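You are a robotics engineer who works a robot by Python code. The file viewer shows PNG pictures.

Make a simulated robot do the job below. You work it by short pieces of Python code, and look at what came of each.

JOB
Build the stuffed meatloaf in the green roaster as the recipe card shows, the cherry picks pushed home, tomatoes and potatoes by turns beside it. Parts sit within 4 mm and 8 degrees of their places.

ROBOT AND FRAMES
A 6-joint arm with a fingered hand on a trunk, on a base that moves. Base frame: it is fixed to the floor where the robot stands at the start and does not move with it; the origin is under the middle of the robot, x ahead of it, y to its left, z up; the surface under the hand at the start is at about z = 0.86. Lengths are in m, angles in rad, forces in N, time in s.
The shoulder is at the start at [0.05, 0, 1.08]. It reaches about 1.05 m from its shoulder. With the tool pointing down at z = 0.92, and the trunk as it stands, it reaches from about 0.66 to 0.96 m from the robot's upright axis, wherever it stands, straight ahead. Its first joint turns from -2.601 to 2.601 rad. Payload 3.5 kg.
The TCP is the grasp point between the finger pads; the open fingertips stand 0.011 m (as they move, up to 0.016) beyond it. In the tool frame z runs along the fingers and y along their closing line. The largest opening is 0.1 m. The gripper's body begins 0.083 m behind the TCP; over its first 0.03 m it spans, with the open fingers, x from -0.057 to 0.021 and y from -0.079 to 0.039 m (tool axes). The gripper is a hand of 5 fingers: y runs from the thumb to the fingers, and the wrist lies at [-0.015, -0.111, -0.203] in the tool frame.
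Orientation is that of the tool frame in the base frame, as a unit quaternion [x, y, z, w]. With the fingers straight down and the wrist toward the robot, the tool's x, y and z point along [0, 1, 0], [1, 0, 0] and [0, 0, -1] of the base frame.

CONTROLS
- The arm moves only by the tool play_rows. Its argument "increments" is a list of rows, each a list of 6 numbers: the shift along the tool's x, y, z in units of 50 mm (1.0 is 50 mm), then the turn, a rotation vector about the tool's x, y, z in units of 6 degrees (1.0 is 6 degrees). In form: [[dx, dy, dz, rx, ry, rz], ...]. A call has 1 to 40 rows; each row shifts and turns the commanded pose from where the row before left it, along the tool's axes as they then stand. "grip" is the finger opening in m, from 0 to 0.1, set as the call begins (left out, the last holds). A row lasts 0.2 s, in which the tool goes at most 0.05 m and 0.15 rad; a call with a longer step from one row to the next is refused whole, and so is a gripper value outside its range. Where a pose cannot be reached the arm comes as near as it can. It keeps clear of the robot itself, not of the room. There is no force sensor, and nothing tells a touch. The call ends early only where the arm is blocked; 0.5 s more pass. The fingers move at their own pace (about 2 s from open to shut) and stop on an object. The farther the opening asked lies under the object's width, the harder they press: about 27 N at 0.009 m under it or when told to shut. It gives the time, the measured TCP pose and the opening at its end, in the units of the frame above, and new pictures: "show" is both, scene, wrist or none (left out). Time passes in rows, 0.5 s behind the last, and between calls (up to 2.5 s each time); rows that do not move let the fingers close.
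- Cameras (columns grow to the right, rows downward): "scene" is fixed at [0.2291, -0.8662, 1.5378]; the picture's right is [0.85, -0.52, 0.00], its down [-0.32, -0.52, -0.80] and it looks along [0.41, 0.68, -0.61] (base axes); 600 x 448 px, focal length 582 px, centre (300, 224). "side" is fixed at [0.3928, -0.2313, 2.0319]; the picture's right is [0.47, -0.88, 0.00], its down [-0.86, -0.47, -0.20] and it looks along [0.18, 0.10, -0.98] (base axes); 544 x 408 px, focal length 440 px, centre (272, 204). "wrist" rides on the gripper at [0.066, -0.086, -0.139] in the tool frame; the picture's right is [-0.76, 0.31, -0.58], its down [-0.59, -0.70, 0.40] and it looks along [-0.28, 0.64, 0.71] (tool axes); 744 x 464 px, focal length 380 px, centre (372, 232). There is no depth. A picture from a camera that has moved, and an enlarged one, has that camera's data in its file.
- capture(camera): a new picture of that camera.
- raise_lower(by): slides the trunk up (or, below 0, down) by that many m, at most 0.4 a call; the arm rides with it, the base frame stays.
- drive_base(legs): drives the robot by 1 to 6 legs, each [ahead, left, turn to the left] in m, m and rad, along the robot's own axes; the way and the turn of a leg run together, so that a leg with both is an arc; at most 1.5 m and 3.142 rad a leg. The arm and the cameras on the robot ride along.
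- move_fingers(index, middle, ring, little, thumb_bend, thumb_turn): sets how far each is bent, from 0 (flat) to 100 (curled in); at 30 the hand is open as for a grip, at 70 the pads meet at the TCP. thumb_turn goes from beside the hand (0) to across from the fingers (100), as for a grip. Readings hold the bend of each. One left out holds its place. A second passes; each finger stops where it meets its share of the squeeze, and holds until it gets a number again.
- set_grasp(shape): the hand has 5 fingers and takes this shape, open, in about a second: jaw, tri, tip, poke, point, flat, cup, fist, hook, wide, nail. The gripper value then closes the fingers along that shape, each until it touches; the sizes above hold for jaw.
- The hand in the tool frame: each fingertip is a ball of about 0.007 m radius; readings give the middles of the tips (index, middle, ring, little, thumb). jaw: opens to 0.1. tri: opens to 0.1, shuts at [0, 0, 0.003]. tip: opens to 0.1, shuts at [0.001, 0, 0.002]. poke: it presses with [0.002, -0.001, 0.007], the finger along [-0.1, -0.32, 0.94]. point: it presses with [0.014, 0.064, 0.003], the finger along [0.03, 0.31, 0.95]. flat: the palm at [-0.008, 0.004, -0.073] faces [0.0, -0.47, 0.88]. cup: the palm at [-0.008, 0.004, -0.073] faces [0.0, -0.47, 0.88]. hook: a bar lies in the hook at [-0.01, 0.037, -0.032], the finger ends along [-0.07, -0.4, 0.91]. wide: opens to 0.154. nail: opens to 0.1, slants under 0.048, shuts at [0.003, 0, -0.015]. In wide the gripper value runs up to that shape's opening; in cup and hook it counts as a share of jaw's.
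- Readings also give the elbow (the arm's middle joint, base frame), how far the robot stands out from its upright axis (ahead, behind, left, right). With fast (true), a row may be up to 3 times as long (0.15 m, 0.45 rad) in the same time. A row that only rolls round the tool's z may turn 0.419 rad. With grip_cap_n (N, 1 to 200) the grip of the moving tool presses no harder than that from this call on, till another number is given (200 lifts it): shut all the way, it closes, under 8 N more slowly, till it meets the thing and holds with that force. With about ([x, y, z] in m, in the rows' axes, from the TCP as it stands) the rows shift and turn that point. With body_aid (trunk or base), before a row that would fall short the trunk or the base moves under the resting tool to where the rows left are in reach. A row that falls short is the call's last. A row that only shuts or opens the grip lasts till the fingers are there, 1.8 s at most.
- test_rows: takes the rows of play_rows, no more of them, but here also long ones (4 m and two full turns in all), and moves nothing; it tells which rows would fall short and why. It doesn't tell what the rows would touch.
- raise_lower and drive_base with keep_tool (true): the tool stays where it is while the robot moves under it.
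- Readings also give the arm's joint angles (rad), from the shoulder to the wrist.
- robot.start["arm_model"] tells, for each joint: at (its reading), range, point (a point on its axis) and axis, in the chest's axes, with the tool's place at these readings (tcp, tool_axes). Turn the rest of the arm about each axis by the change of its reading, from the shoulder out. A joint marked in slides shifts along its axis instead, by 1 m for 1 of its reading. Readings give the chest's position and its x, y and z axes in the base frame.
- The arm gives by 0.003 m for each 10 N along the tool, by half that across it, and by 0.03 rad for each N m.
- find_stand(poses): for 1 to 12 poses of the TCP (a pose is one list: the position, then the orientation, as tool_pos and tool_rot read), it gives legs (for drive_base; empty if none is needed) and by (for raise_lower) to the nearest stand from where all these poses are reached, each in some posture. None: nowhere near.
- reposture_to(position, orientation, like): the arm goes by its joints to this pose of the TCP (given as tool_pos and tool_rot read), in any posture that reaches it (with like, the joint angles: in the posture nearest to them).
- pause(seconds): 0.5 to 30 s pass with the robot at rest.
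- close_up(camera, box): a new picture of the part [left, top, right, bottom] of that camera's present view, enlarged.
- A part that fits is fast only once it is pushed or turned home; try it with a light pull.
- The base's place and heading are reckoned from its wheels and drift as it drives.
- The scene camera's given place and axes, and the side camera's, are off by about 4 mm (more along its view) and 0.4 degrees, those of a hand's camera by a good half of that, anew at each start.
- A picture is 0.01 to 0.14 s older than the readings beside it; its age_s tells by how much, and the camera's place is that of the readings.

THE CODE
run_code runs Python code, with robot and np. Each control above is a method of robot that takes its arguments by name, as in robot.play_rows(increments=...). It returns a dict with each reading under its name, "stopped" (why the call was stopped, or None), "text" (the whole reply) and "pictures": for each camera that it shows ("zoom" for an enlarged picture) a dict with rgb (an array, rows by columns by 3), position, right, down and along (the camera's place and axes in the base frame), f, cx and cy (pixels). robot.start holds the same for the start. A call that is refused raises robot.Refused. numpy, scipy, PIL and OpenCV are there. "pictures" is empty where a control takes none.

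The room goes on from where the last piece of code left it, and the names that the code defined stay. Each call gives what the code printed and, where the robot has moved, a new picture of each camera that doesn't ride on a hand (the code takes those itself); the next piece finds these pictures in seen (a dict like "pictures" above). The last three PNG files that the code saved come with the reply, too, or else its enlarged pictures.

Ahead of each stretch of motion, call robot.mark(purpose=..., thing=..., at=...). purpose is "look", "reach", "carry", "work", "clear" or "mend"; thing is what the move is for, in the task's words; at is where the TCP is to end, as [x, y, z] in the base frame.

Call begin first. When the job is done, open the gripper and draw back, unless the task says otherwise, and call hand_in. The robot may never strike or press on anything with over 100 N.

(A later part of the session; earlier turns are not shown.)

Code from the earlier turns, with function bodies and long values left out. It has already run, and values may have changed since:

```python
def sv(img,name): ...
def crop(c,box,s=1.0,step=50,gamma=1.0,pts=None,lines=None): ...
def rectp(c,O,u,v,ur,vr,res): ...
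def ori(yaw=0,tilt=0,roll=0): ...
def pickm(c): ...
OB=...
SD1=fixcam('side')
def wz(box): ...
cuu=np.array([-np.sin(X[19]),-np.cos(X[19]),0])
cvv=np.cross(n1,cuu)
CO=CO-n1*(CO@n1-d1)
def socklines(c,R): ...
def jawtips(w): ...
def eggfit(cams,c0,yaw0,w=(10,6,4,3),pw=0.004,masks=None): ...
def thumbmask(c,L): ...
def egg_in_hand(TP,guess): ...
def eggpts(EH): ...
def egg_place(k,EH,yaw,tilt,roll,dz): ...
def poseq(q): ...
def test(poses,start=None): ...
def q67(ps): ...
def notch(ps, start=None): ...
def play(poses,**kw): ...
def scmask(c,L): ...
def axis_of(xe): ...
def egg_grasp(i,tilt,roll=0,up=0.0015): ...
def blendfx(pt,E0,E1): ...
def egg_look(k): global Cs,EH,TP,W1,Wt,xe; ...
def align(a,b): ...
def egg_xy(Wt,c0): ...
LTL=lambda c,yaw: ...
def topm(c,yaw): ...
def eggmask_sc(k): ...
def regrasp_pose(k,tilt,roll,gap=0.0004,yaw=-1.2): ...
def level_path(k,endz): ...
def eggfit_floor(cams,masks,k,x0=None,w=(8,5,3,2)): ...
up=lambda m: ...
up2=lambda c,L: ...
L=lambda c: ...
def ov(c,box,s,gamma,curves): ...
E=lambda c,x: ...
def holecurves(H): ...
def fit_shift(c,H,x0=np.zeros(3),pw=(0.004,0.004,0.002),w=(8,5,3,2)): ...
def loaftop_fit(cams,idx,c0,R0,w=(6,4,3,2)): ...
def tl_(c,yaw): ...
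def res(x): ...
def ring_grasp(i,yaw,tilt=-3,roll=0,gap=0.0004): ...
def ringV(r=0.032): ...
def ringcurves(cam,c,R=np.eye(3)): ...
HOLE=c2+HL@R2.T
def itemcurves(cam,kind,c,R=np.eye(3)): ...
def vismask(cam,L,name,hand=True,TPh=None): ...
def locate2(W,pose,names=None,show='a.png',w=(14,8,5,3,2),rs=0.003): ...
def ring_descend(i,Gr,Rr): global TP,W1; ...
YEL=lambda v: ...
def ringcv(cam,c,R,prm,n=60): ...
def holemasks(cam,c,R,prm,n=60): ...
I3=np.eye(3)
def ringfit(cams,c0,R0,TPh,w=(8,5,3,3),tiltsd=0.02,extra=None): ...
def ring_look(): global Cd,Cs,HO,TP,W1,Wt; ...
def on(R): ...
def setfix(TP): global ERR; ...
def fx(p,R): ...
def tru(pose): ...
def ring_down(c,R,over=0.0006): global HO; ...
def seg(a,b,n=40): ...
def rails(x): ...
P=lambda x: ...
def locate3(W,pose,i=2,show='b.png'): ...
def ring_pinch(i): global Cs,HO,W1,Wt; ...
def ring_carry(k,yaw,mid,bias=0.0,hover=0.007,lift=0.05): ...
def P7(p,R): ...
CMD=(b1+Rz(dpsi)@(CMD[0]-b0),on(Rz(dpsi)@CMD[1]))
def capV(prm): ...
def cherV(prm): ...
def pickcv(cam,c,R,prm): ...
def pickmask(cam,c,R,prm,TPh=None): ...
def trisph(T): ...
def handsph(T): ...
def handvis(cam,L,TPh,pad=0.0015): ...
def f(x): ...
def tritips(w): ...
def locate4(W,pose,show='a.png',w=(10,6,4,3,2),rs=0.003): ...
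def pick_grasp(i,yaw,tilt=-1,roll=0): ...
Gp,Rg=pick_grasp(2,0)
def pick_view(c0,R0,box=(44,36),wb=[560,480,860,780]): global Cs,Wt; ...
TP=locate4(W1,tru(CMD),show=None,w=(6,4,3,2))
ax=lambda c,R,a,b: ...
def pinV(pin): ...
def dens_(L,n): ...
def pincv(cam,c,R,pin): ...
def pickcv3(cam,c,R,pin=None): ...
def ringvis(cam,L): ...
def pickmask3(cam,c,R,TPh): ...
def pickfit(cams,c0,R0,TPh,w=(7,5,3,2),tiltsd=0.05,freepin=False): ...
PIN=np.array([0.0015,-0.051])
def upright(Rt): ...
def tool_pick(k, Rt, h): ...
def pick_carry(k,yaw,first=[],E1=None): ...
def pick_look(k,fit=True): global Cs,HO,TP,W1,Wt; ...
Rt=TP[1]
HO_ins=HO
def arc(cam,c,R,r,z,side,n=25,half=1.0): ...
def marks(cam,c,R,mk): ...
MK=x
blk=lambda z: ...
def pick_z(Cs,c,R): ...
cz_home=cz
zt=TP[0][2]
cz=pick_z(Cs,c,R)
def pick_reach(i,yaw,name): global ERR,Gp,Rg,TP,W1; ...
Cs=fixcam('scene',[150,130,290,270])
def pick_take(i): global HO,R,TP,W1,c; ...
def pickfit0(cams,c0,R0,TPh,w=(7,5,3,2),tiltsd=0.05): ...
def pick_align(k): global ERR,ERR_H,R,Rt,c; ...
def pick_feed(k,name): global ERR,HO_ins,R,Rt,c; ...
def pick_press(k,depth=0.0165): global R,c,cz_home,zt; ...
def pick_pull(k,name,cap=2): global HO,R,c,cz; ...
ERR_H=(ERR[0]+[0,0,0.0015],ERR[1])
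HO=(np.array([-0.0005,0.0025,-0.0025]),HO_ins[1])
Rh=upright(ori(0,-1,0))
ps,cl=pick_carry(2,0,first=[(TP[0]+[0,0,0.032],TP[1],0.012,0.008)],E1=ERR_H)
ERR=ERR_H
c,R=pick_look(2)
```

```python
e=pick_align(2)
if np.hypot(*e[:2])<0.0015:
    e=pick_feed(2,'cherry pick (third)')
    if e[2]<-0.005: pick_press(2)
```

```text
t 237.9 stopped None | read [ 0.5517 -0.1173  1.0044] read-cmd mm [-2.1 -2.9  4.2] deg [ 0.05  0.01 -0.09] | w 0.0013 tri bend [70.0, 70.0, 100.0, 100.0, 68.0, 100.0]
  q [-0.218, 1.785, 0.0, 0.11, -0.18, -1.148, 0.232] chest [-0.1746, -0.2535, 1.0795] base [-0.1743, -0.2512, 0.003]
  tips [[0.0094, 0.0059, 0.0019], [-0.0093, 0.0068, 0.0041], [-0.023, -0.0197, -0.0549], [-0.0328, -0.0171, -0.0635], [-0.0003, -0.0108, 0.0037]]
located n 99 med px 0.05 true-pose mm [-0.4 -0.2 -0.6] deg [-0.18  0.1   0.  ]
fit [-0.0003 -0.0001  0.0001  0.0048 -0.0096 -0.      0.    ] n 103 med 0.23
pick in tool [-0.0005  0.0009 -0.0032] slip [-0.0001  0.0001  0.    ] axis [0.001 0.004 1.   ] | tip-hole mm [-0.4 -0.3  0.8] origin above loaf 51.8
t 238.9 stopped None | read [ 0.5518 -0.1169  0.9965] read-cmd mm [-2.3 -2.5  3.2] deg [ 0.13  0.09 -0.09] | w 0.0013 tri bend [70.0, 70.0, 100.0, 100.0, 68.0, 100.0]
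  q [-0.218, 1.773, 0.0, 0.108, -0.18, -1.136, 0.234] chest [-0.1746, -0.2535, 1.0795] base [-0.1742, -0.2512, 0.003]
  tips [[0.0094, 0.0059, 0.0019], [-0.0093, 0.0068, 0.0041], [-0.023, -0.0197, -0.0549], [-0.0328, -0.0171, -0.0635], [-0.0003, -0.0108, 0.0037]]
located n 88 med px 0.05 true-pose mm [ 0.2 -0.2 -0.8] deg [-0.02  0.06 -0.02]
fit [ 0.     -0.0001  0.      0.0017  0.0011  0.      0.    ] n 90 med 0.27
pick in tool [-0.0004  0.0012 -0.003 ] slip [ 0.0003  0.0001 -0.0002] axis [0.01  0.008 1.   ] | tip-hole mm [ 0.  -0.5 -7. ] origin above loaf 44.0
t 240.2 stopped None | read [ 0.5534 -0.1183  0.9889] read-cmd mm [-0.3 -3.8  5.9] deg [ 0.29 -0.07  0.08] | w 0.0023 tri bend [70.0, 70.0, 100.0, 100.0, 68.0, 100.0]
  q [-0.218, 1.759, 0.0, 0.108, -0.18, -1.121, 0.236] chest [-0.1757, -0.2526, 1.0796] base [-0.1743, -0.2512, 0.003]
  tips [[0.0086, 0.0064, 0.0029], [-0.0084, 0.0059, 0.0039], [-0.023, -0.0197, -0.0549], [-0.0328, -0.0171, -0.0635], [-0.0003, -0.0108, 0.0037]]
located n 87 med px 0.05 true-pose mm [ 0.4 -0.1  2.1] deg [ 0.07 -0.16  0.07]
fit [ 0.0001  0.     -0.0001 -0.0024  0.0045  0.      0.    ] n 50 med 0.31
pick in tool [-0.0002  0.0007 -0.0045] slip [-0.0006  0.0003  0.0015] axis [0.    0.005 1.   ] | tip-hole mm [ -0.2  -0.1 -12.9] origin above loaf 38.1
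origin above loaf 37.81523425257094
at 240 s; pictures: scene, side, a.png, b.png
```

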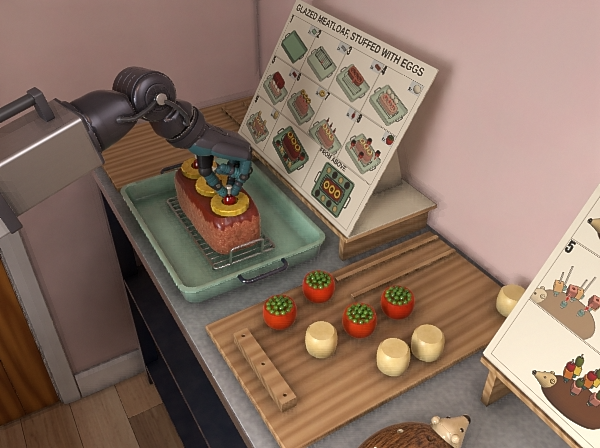

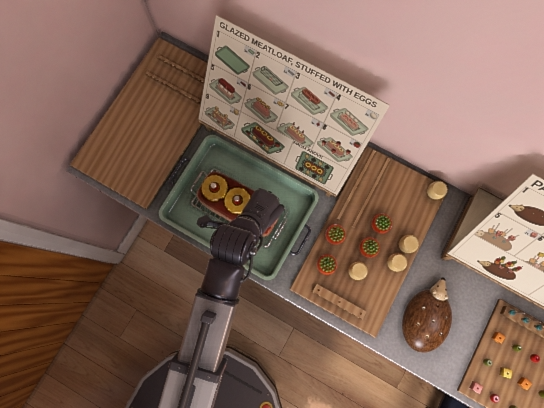

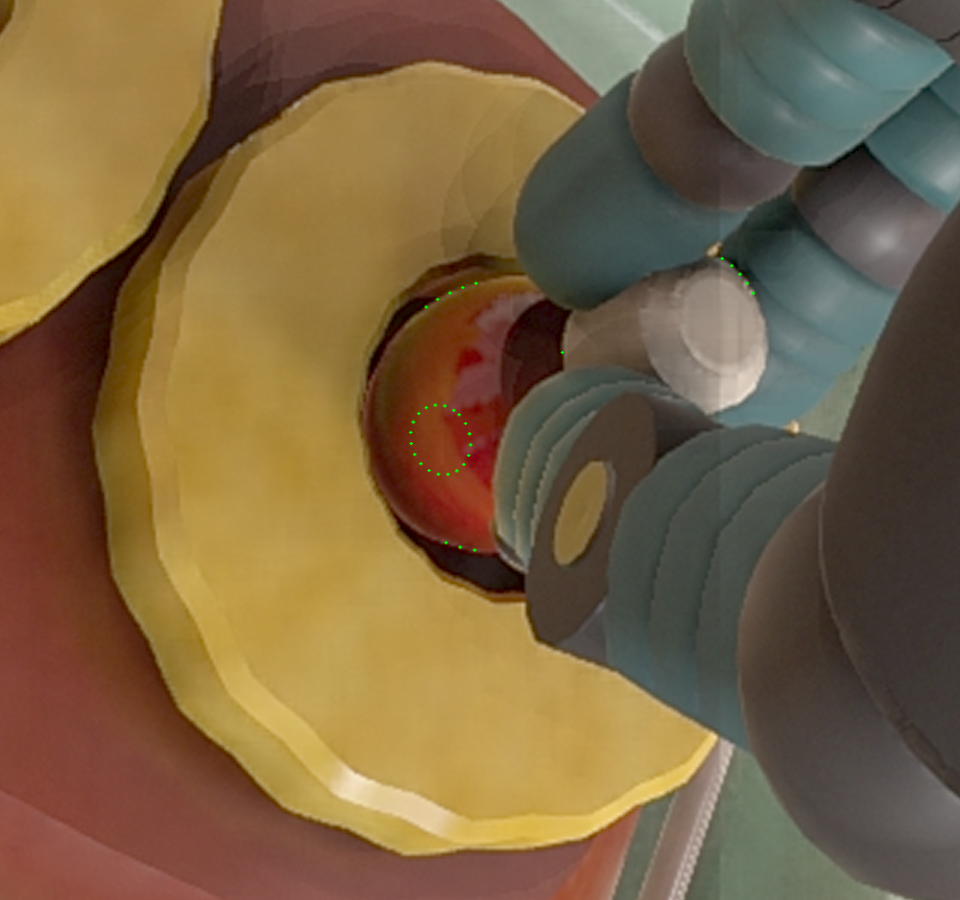

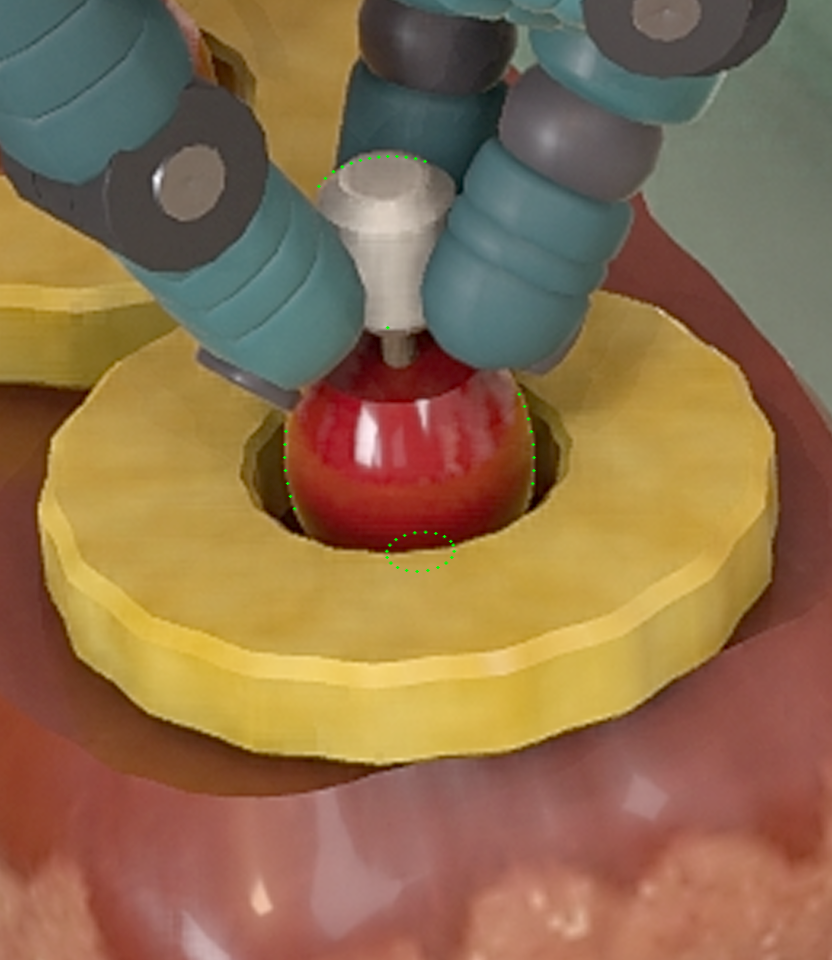

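```python
pick_pull(2,'cherry pick (third)')
print(CO,cuu,cvv)
im=rectp(SD1,CO,cuu,cvv,(0.0,0.44),(0.0,0.32),0.0003) if True else None
sv(im,'c.png')
```

```text
t 241.8 stopped None | read [ 0.5512 -0.1181  0.9948] read-cmd mm [-2.5 -3.6  4. ] deg [0.13 0.09 0.07] | w 0.0026 tri bend [70.0, 69.0, 97.0, 99.0, 68.0, 100.0]
  q [-0.218, 1.768, 0.0, 0.108, -0.18, -1.131, 0.234] chest [-0.1745, -0.2533, 1.0804] base [-0.1742, -0.2512, 0.003]
  tips [[0.0084, 0.0082, 0.0018], [-0.0094, 0.0081, 0.0041], [-0.023, -0.0182, -0.0475], [-0.0317, -0.0167, -0.0541], [0.0008, -0.0122, 0.0026]]
located n 88 med px 0.04 true-pose mm [ 0.2 -0.7 -1. ] deg [-0.    0.02 -0.02]
fit [-0.0001 -0.0001 -0.      0.0066 -0.0022  0.      0.    ] n 93 med 0.32
pick in tool [-0.0008  0.0009 -0.0031] slip [ 0.0003 -0.0007  0.0016] axis [-0.011 -0.02   1.   ] | tip-hole mm [ 0.5 -0.1 -9.6] origin above loaf 41.4
hand rose 4.688615521046491 pick origin above loaf 41.25350002874561
[0.70560826 0.15799982 0.92459523] [-0.02205454 -0.99975677  0.        ] [ 0.49989936 -0.01102773  0.86601329]
at 242 s; pictures: scene, side, a.png, b.png, c.png
```

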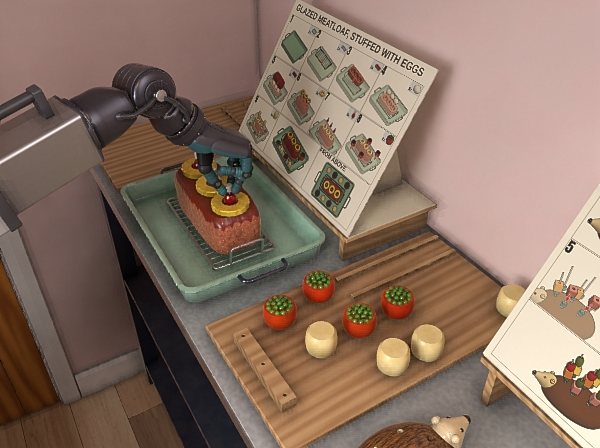

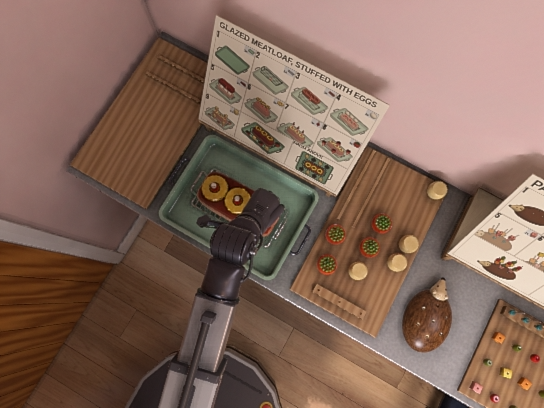

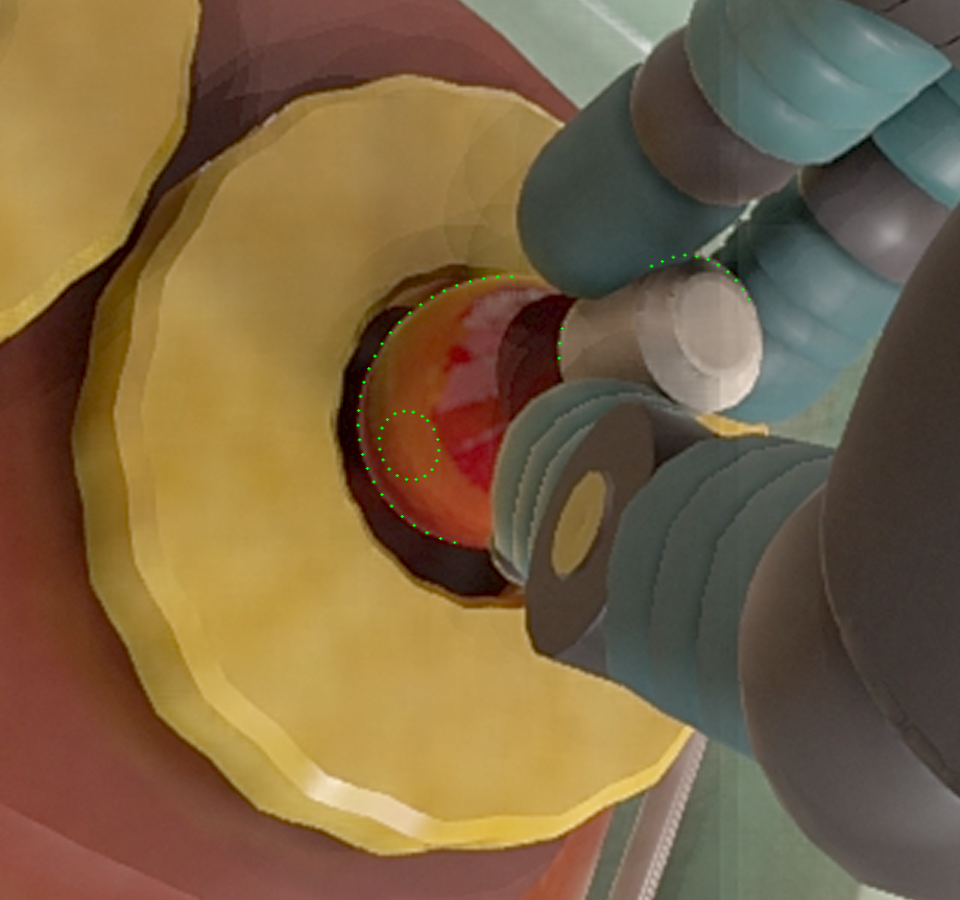

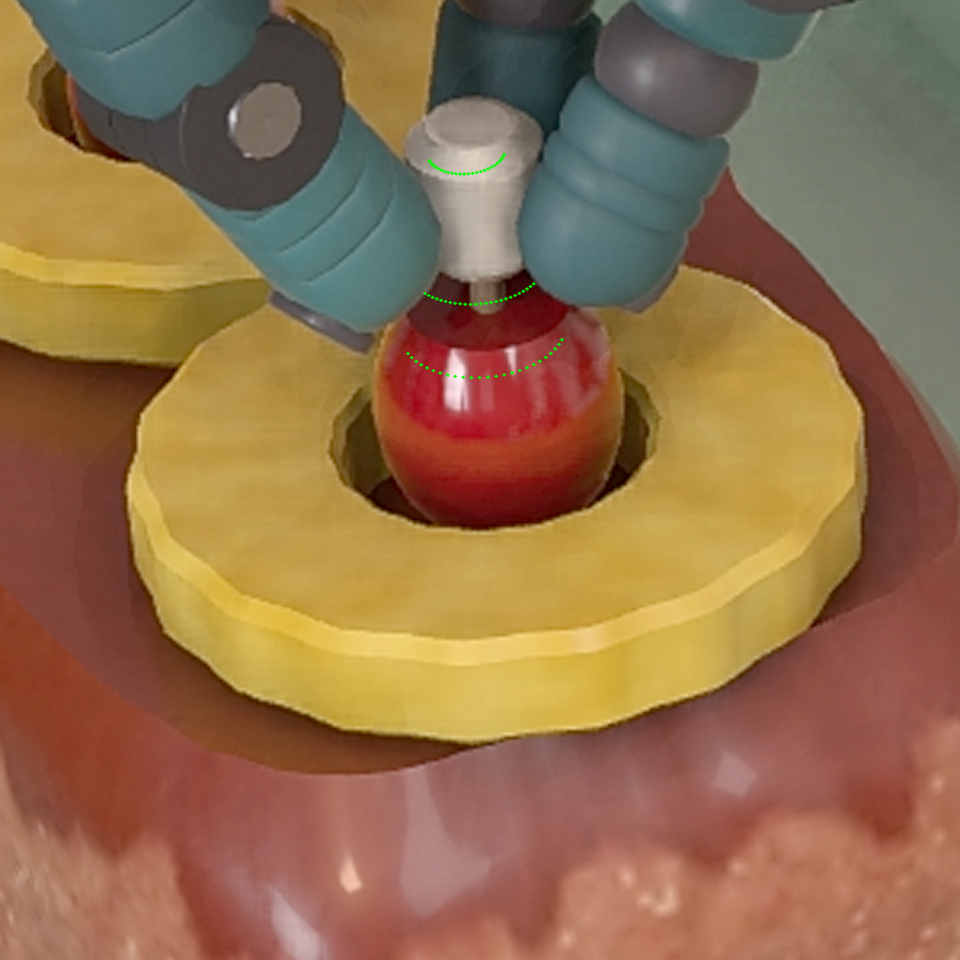

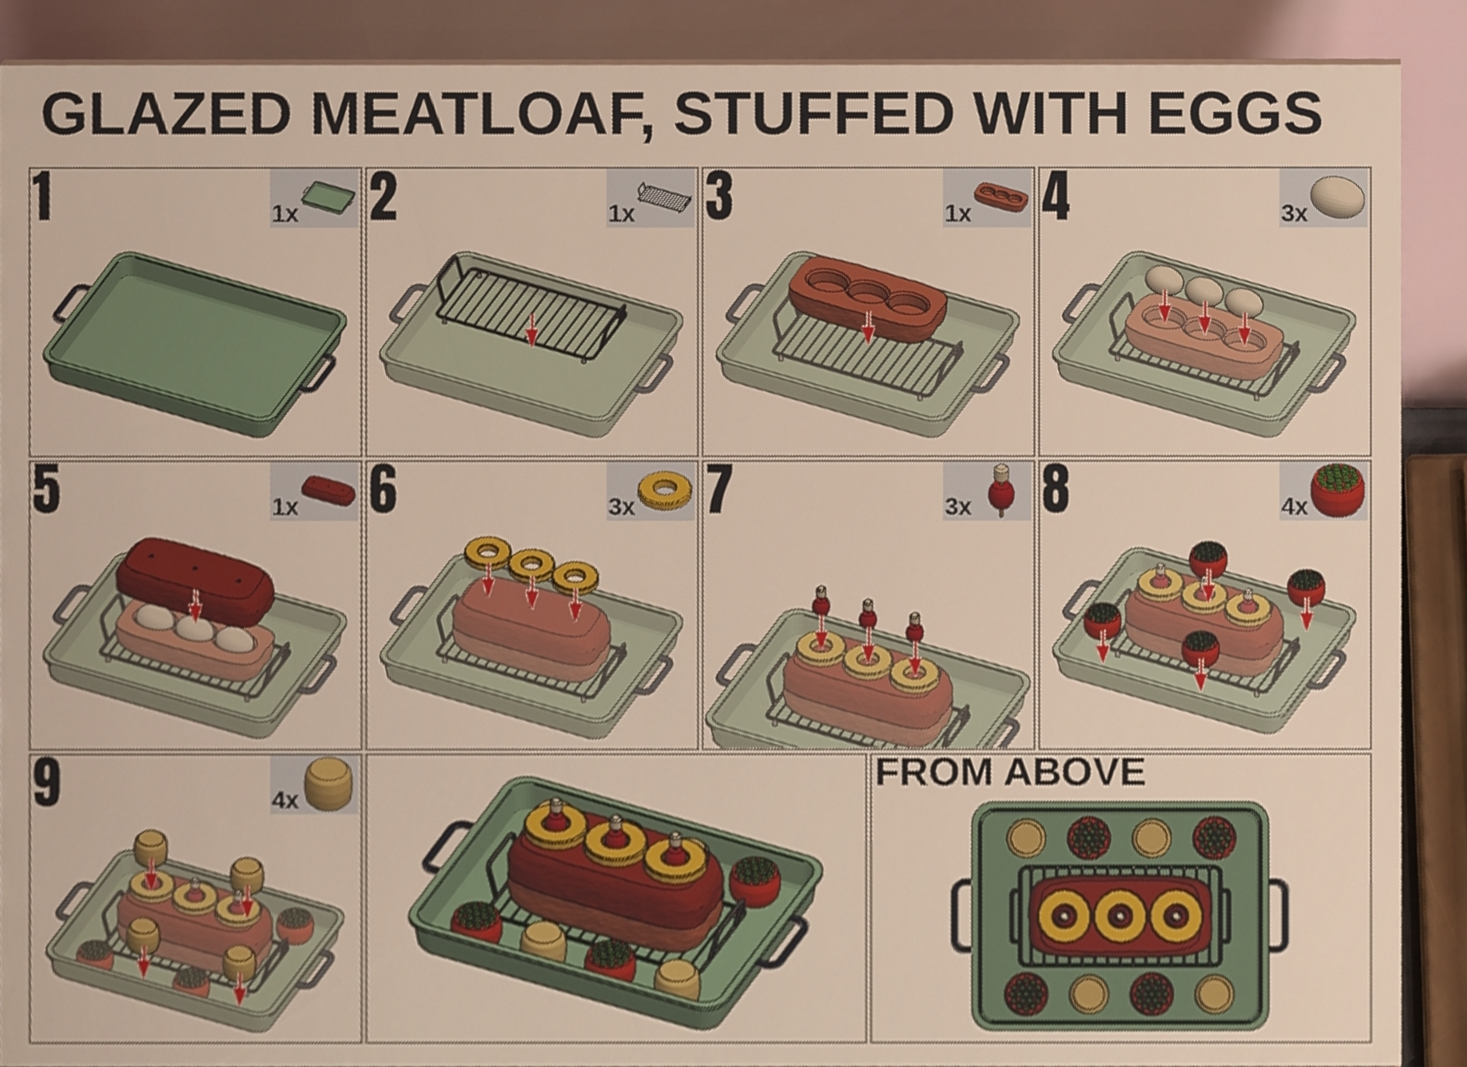

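```python
import inspect
print(PIN, Rt)
c,R=pick_look(2)
sv(crop(Cs,[0,0,Cs['rgb'].shape[1],Cs['rgb'].shape[0]],2,step=0,gamma=0.7),'c.png')
```

```text
[ 0.0015 -0.051 ] [[ 0.00304496  0.99989395  0.01424157]
 [ 0.99941024 -0.00255575 -0.03424384]
 [-0.03420381  0.01433744 -0.99931203]]
located n 88 med px 0.05 true-pose mm [ 0.2 -0.7 -1. ] deg [-0.01  0.02 -0.02]
fit [-0.0001 -0.0001  0.      0.0028 -0.0023  0.      0.    ] n 93 med 0.28
pick in tool [-0.0009  0.0009 -0.0031] slip [ 0. -0.  0.] axis [-0.011 -0.021  1.   ] | tip-hole mm [ 0.5 -0.  -9.6] origin above loaf 41.4
at 242 s; pictures: a.png, b.png, c.png
```

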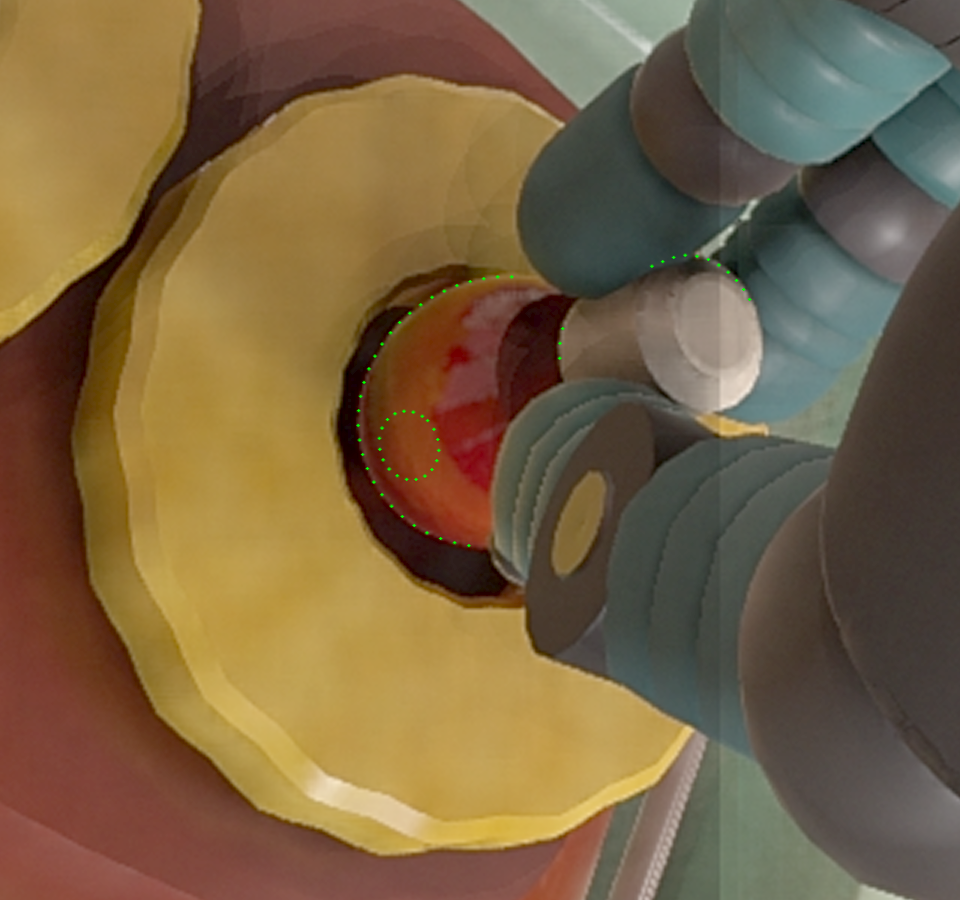

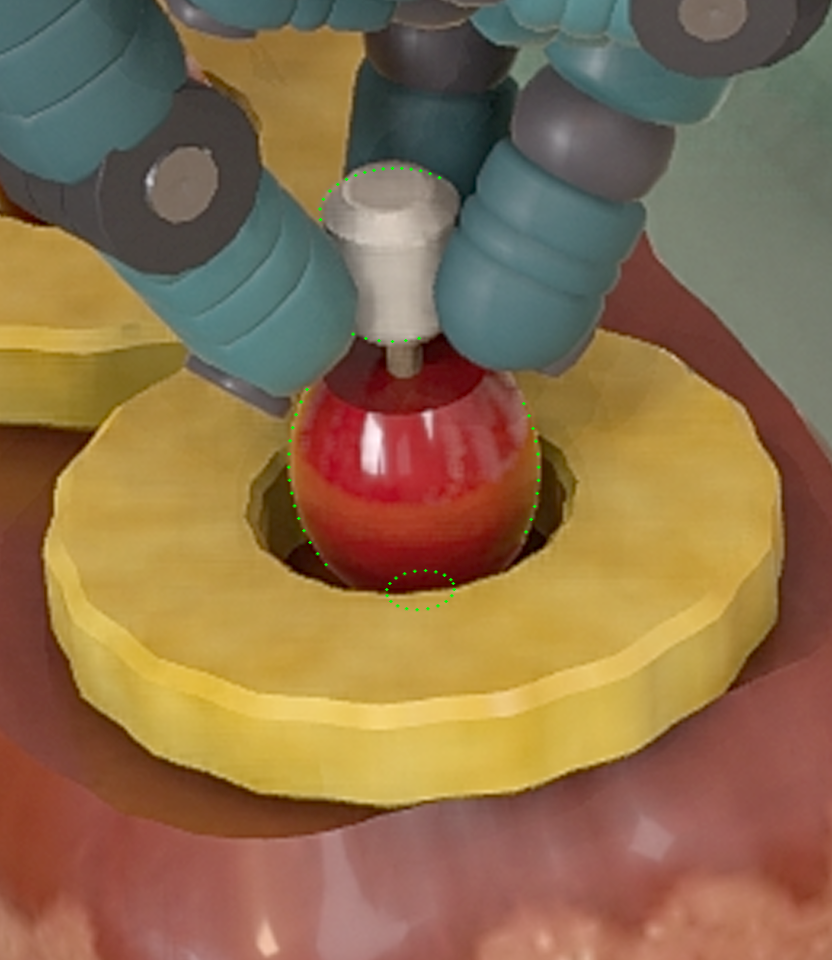

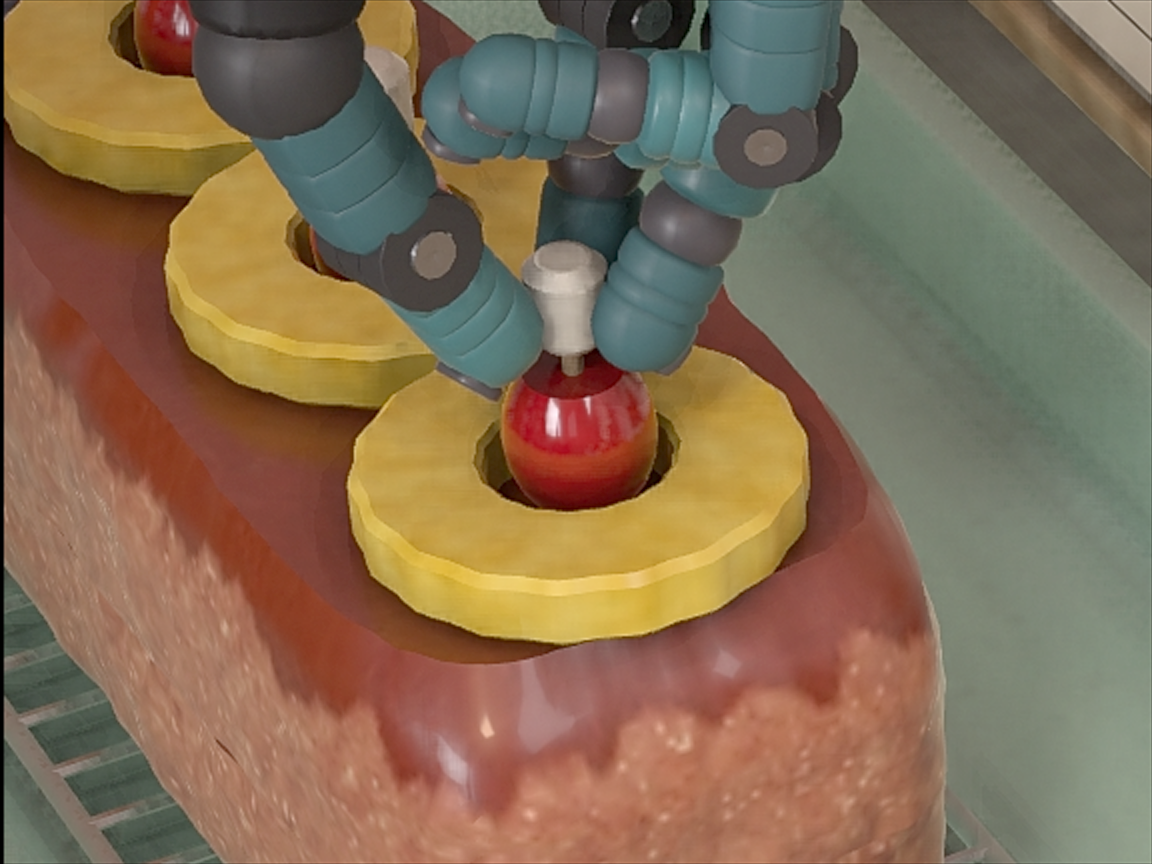

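```python
setfix(TP); ERR=((ERR[0]*0.65+ERR_H[0]*0.35),ERR[1]); print(ERR[0],ERR_H[0])
Rt=upright(TP[1])
robot.mark(purpose='mend',thing='right cherry pick: came free on the light pull, lift it clear',at=[float(v) for v in tool_pick(2,Rt,0.006)[0]])
play([fx(*tool_pick(2,TP[1],-0.008)),fx(*tool_pick(2,TP[1],-0.004)),fx(*tool_pick(2,Rt,0.001)),fx(*tool_pick(2,Rt,0.005)),fx(*tool_pick(2,Rt,0.007))],grip=0.0,grip_cap_n=10)
c,R=pick_look(2)
```

```text
[ 0.00026465 -0.00133867  0.00224104] [ 0.00025826 -0.00082179  0.00314402]
t 243.3 stopped None | read [ 0.553  -0.1178  1.0092] read-cmd mm [-0.8 -4.1  2.3] deg [ 0.11 -0.1   0.06] | w 0.0002 tri bend [70.0, 70.0, 100.0, 100.0, 69.0, 100.0]
  q [-0.225, 1.796, 0.0, 0.115, -0.195, -1.171, 0.23] chest [-0.1746, -0.2533, 1.0804] base [-0.1742, -0.2512, 0.003]
  tips [[0.009, 0.0073, 0.0017], [-0.0093, 0.0064, 0.0041], [-0.0238, -0.0198, -0.0547], [-0.0322, -0.0174, -0.0628], [0.0, -0.0111, 0.0026]]
located n 101 med px 0.05 true-pose mm [ 0.3 -0.3 -0.6] deg [ 0.06 -0.1   0.  ]
fit [ 0.0001 -0.0001  0.      0.0179  0.0069 -0.      0.    ] n 121 med 0.48
pick in tool [-0.0007  0.001  -0.0032] slip [0.0001 0.0002 0.0002] axis [-0.006 -0.003  1.   ] | tip-hole mm [ 0.7 -0.   6.5] origin above loaf 57.5
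at 243 s; pictures: scene, side, a.png, b.png
```

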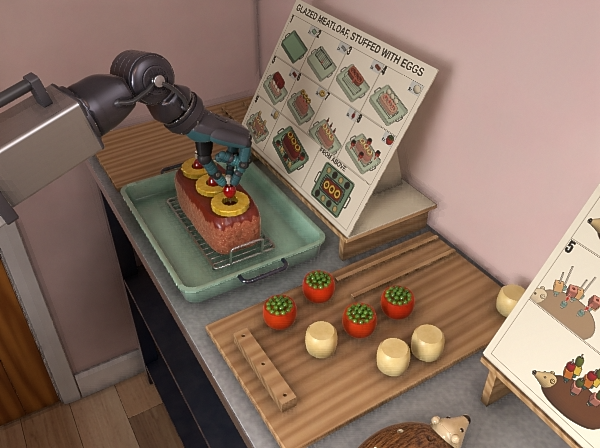

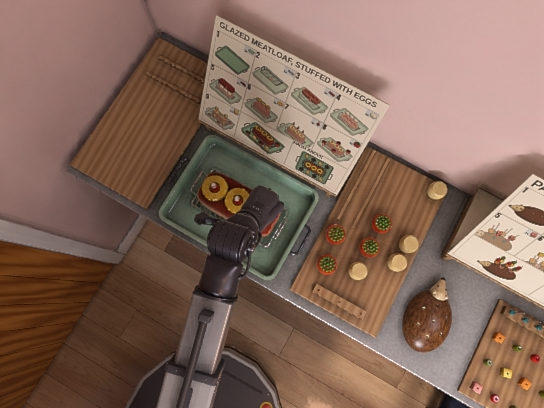

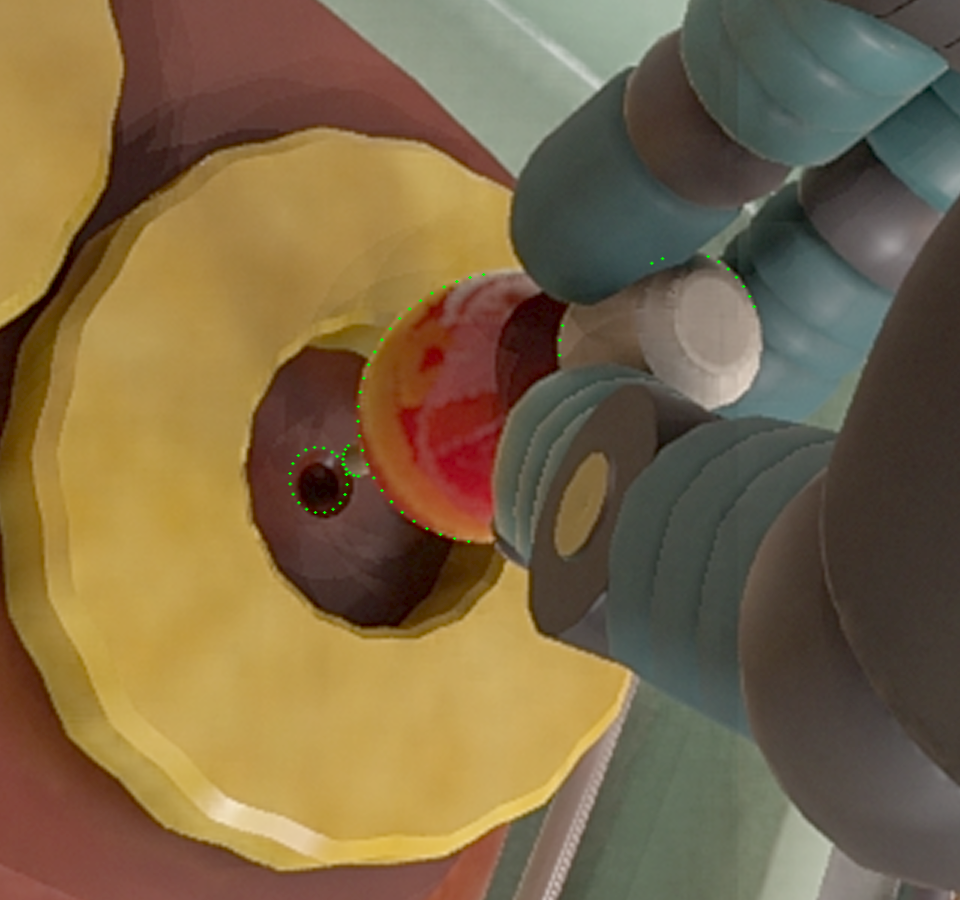

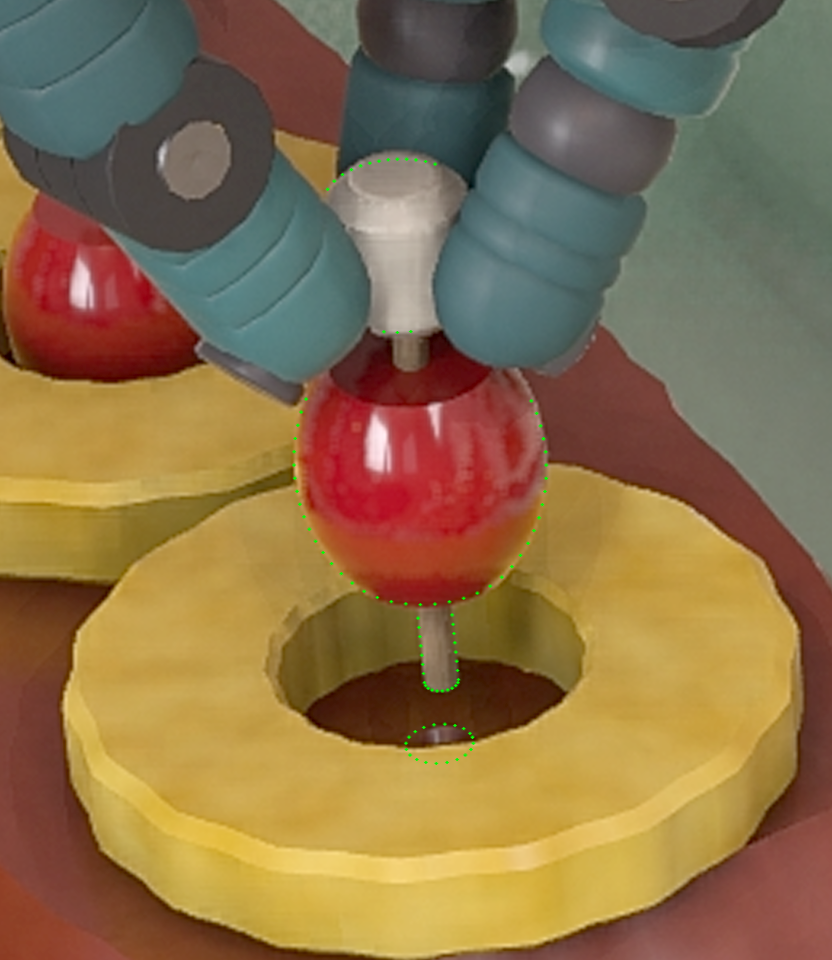

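```python
robot.mark(purpose='mend',thing='right cherry pick: set it into its hole again and press it home',at=[float(v) for v in tool_pick(2,Rt,-0.013)[0]])
d=pick_align(2); print(d*1000)
```

```text
t 244.3 stopped None | read [ 0.5517 -0.1179  1.0054] read-cmd mm [-1.7 -4.2  3.9] deg [ 0.28 -0.46  0.06] | w 0.0002 tri bend [70.0, 70.0, 100.0, 100.0, 69.0, 100.0]
  q [-0.225, 1.787, 0.0, 0.113, -0.197, -1.164, 0.232] chest [-0.1746, -0.2533, 1.0804] base [-0.1743, -0.2512, 0.003]
  tips [[0.009, 0.0073, 0.0017], [-0.0093, 0.0064, 0.0041], [-0.0238, -0.0198, -0.0547], [-0.0322, -0.0174, -0.0628], [0.0, -0.0111, 0.0026]]
located n 98 med px 0.05 true-pose mm [0.4 0.1 0.4] deg [ 0.17 -0.35  0.02]
fit [-0.0001 -0.0002 -0.      0.0086 -0.0062 -0.      0.    ] n 110 med 0.3
pick in tool [-0.0007  0.0013 -0.0029] slip [ 0.0003  0.     -0.0004] axis [-0.003 -0.004  1.   ] | tip-hole mm [0.8 0.3 1.3] origin above loaf 52.3
[0.7861352  0.32666347 1.34704208]
at 244 s; pictures: scene, side, a.png, b.png
```

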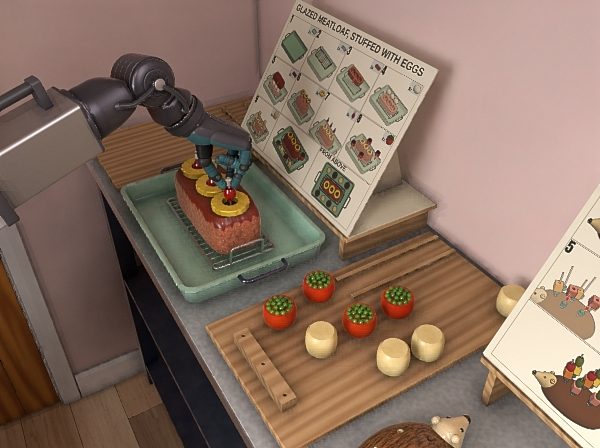

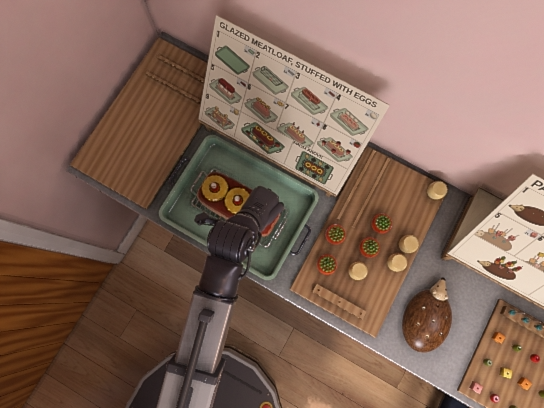

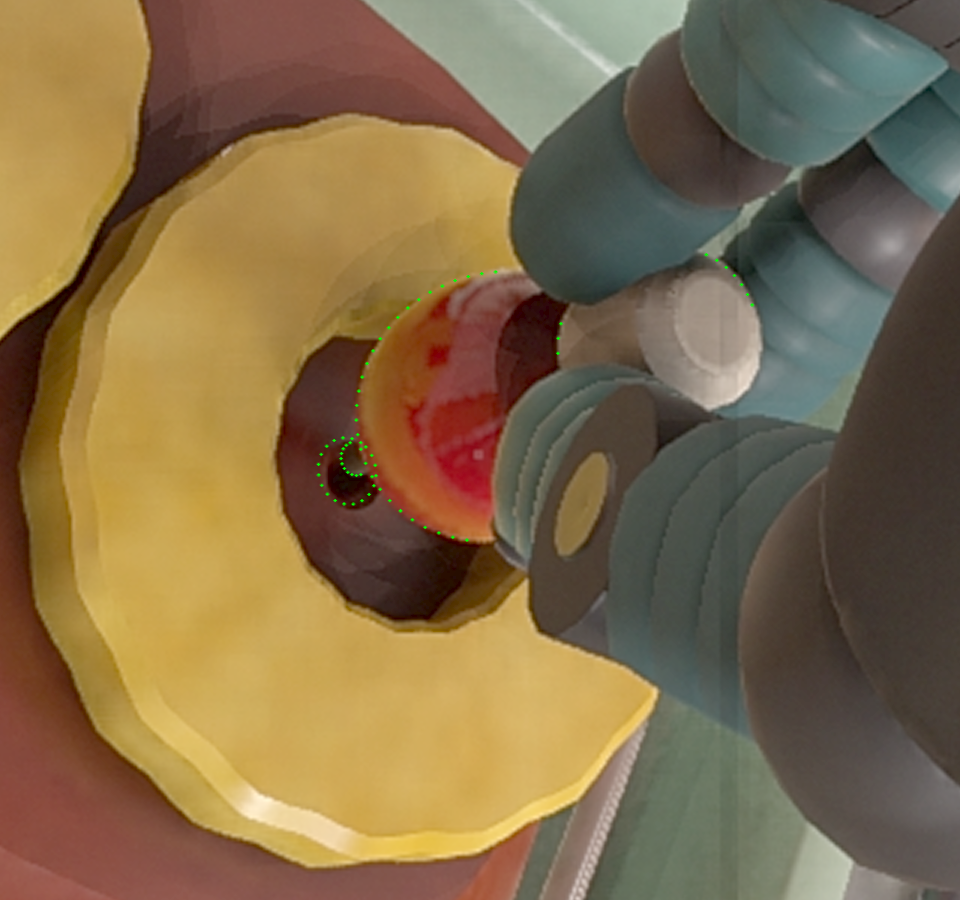

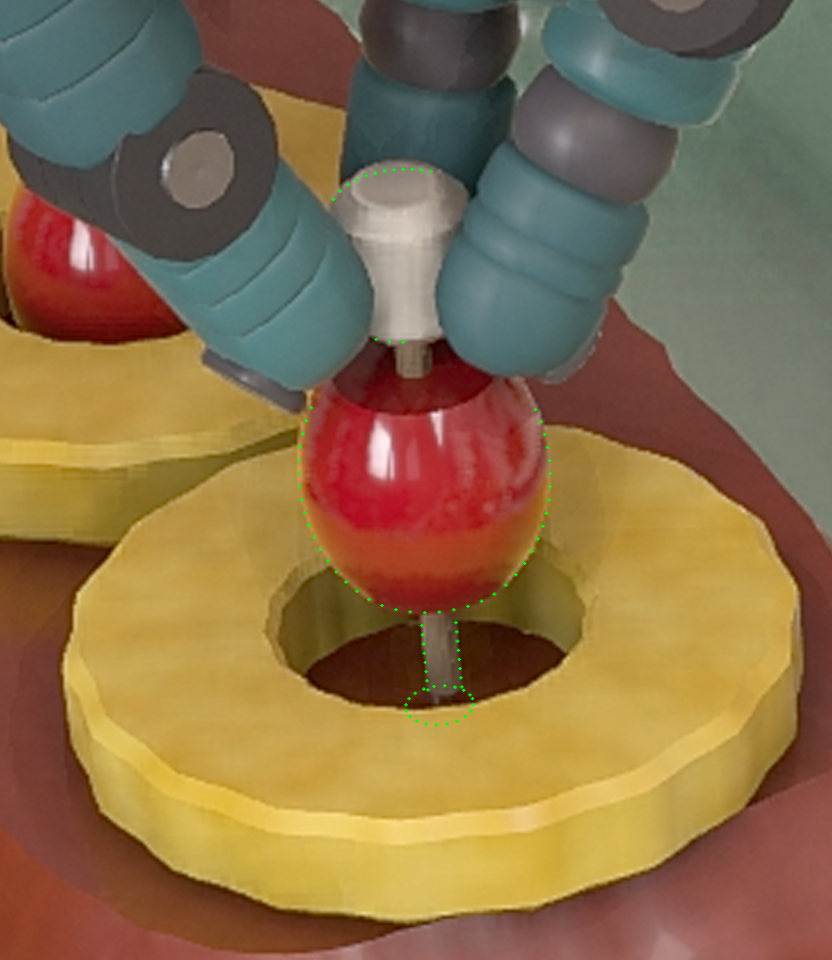

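```python
setfix(TP); ERR=((ERR[0]*0.75+ERR_H[0]*0.25),ERR[1]); Rt=TP[1]
play([fx(*tool_pick(2,Rt,h)) for h in(0.0008,-0.001,-0.0035,-0.006)]); c,R=pick_look(2); HO_ins=HO
print((c+R[:,2]*PIN[1]-HOLE[2])*1000)
```

```text
t 245.4 stopped None | read [ 0.5518 -0.1176  0.9983] read-cmd mm [-1.1 -3.8  4.1] deg [ 0.28 -0.46  0.06] | w 0.0002 tri bend [70.0, 70.0, 100.0, 100.0, 69.0, 100.0]
  q [-0.225, 1.777, 0.0, 0.112, -0.199, -1.154, 0.236] chest [-0.1746, -0.2533, 1.0804] base [-0.1742, -0.2512, 0.003]
  tips [[0.009, 0.0073, 0.0017], [-0.0093, 0.0064, 0.0041], [-0.0238, -0.0198, -0.0547], [-0.0322, -0.0174, -0.0628], [0.0, -0.0111, 0.0026]]
located n 87 med px 0.04 true-pose mm [-0.1  0.5  0.5] deg [-0.03  0.02 -0.02]
fit [-0.     -0.     -0.      0.0009 -0.0002 -0.      0.    ] n 93 med 0.25
pick in tool [-0.0006  0.0015 -0.0027] slip [ 0.0002  0.0001 -0.0001] axis [0.001 0.011 1.   ] | tip-hole mm [ 0.   0.  -5.6] origin above loaf 45.4
[ 0.0101348   0.02115111 -5.61103543]
at 245 s; pictures: scene, side, a.png, b.png
```

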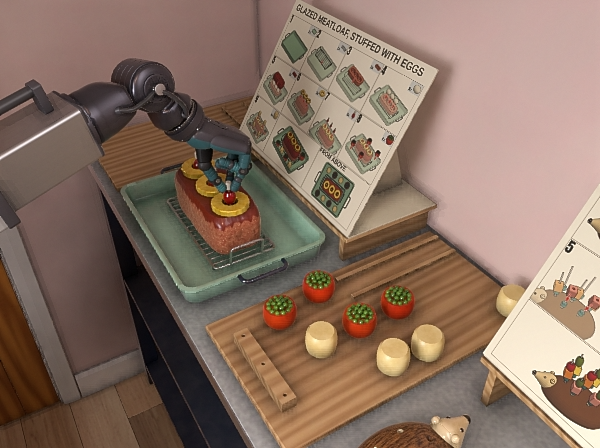

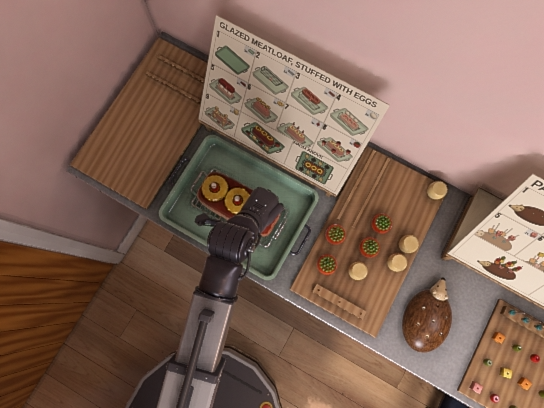

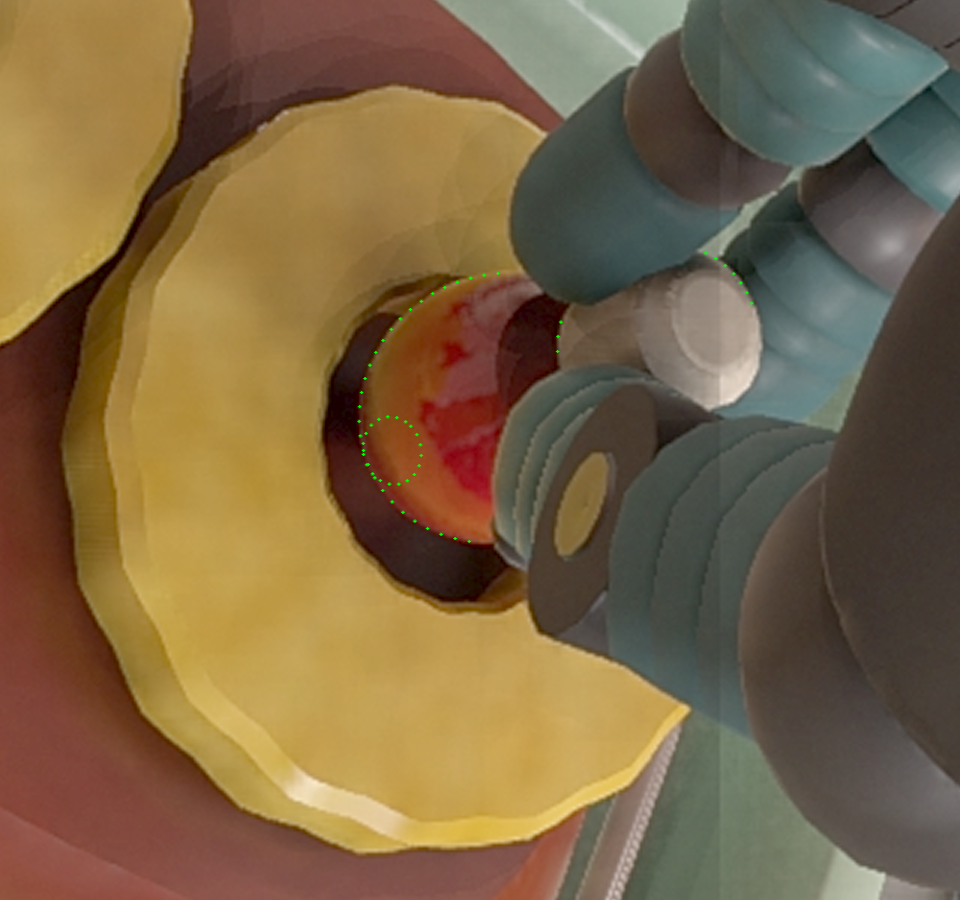

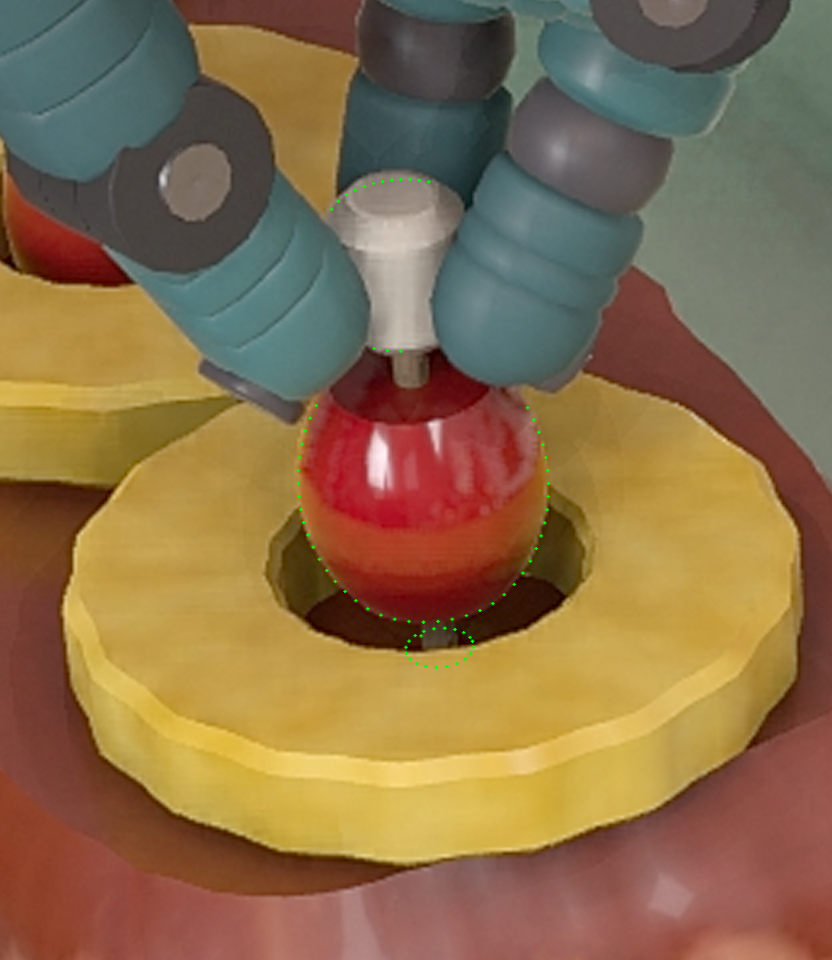

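```python
pick_press(2,depth=0.0185)
print('hand above cmd mm',((TP[0]-tru(CMD)[0])*1000).round(1))
```

```text
t 246.7 stopped None | read [ 0.5509 -0.119   0.9892] read-cmd mm [-1.8 -5.1  7.3] deg [ 0.11 -0.14 -0.11] | w 0.0029 tri bend [70.0, 70.0, 100.0, 100.0, 68.0, 100.0]
  q [-0.225, 1.761, 0.0, 0.112, -0.201, -1.147, 0.236] chest [-0.1756, -0.2541, 1.0794] base [-0.1742, -0.2512, 0.003]
  tips [[0.009, 0.0073, 0.0017], [-0.0093, 0.0064, 0.0041], [-0.0238, -0.0198, -0.0547], [-0.0322, -0.0174, -0.0628], [-0.0006, -0.0104, 0.0033]]
located n 84 med px 0.05 true-pose mm [-0.  -0.7  3.9] deg [-0.21  0.4  -0.02]
fit [ 0.0002 -0.     -0.0002  0.0025  0.0106  0.      0.    ] n 58 med 0.27
pick in tool [-0.0004  0.0015 -0.0045] slip [-0.      0.0002  0.0017] axis [0.    0.003 1.   ] | tip-hole mm [ -0.1  -0.6 -12.9] origin above loaf 38.1
origin above loaf 37.83067043965849
hand above cmd mm [-0.  -0.7  3.9]
at 247 s; pictures: scene, side, a.png, b.png
```

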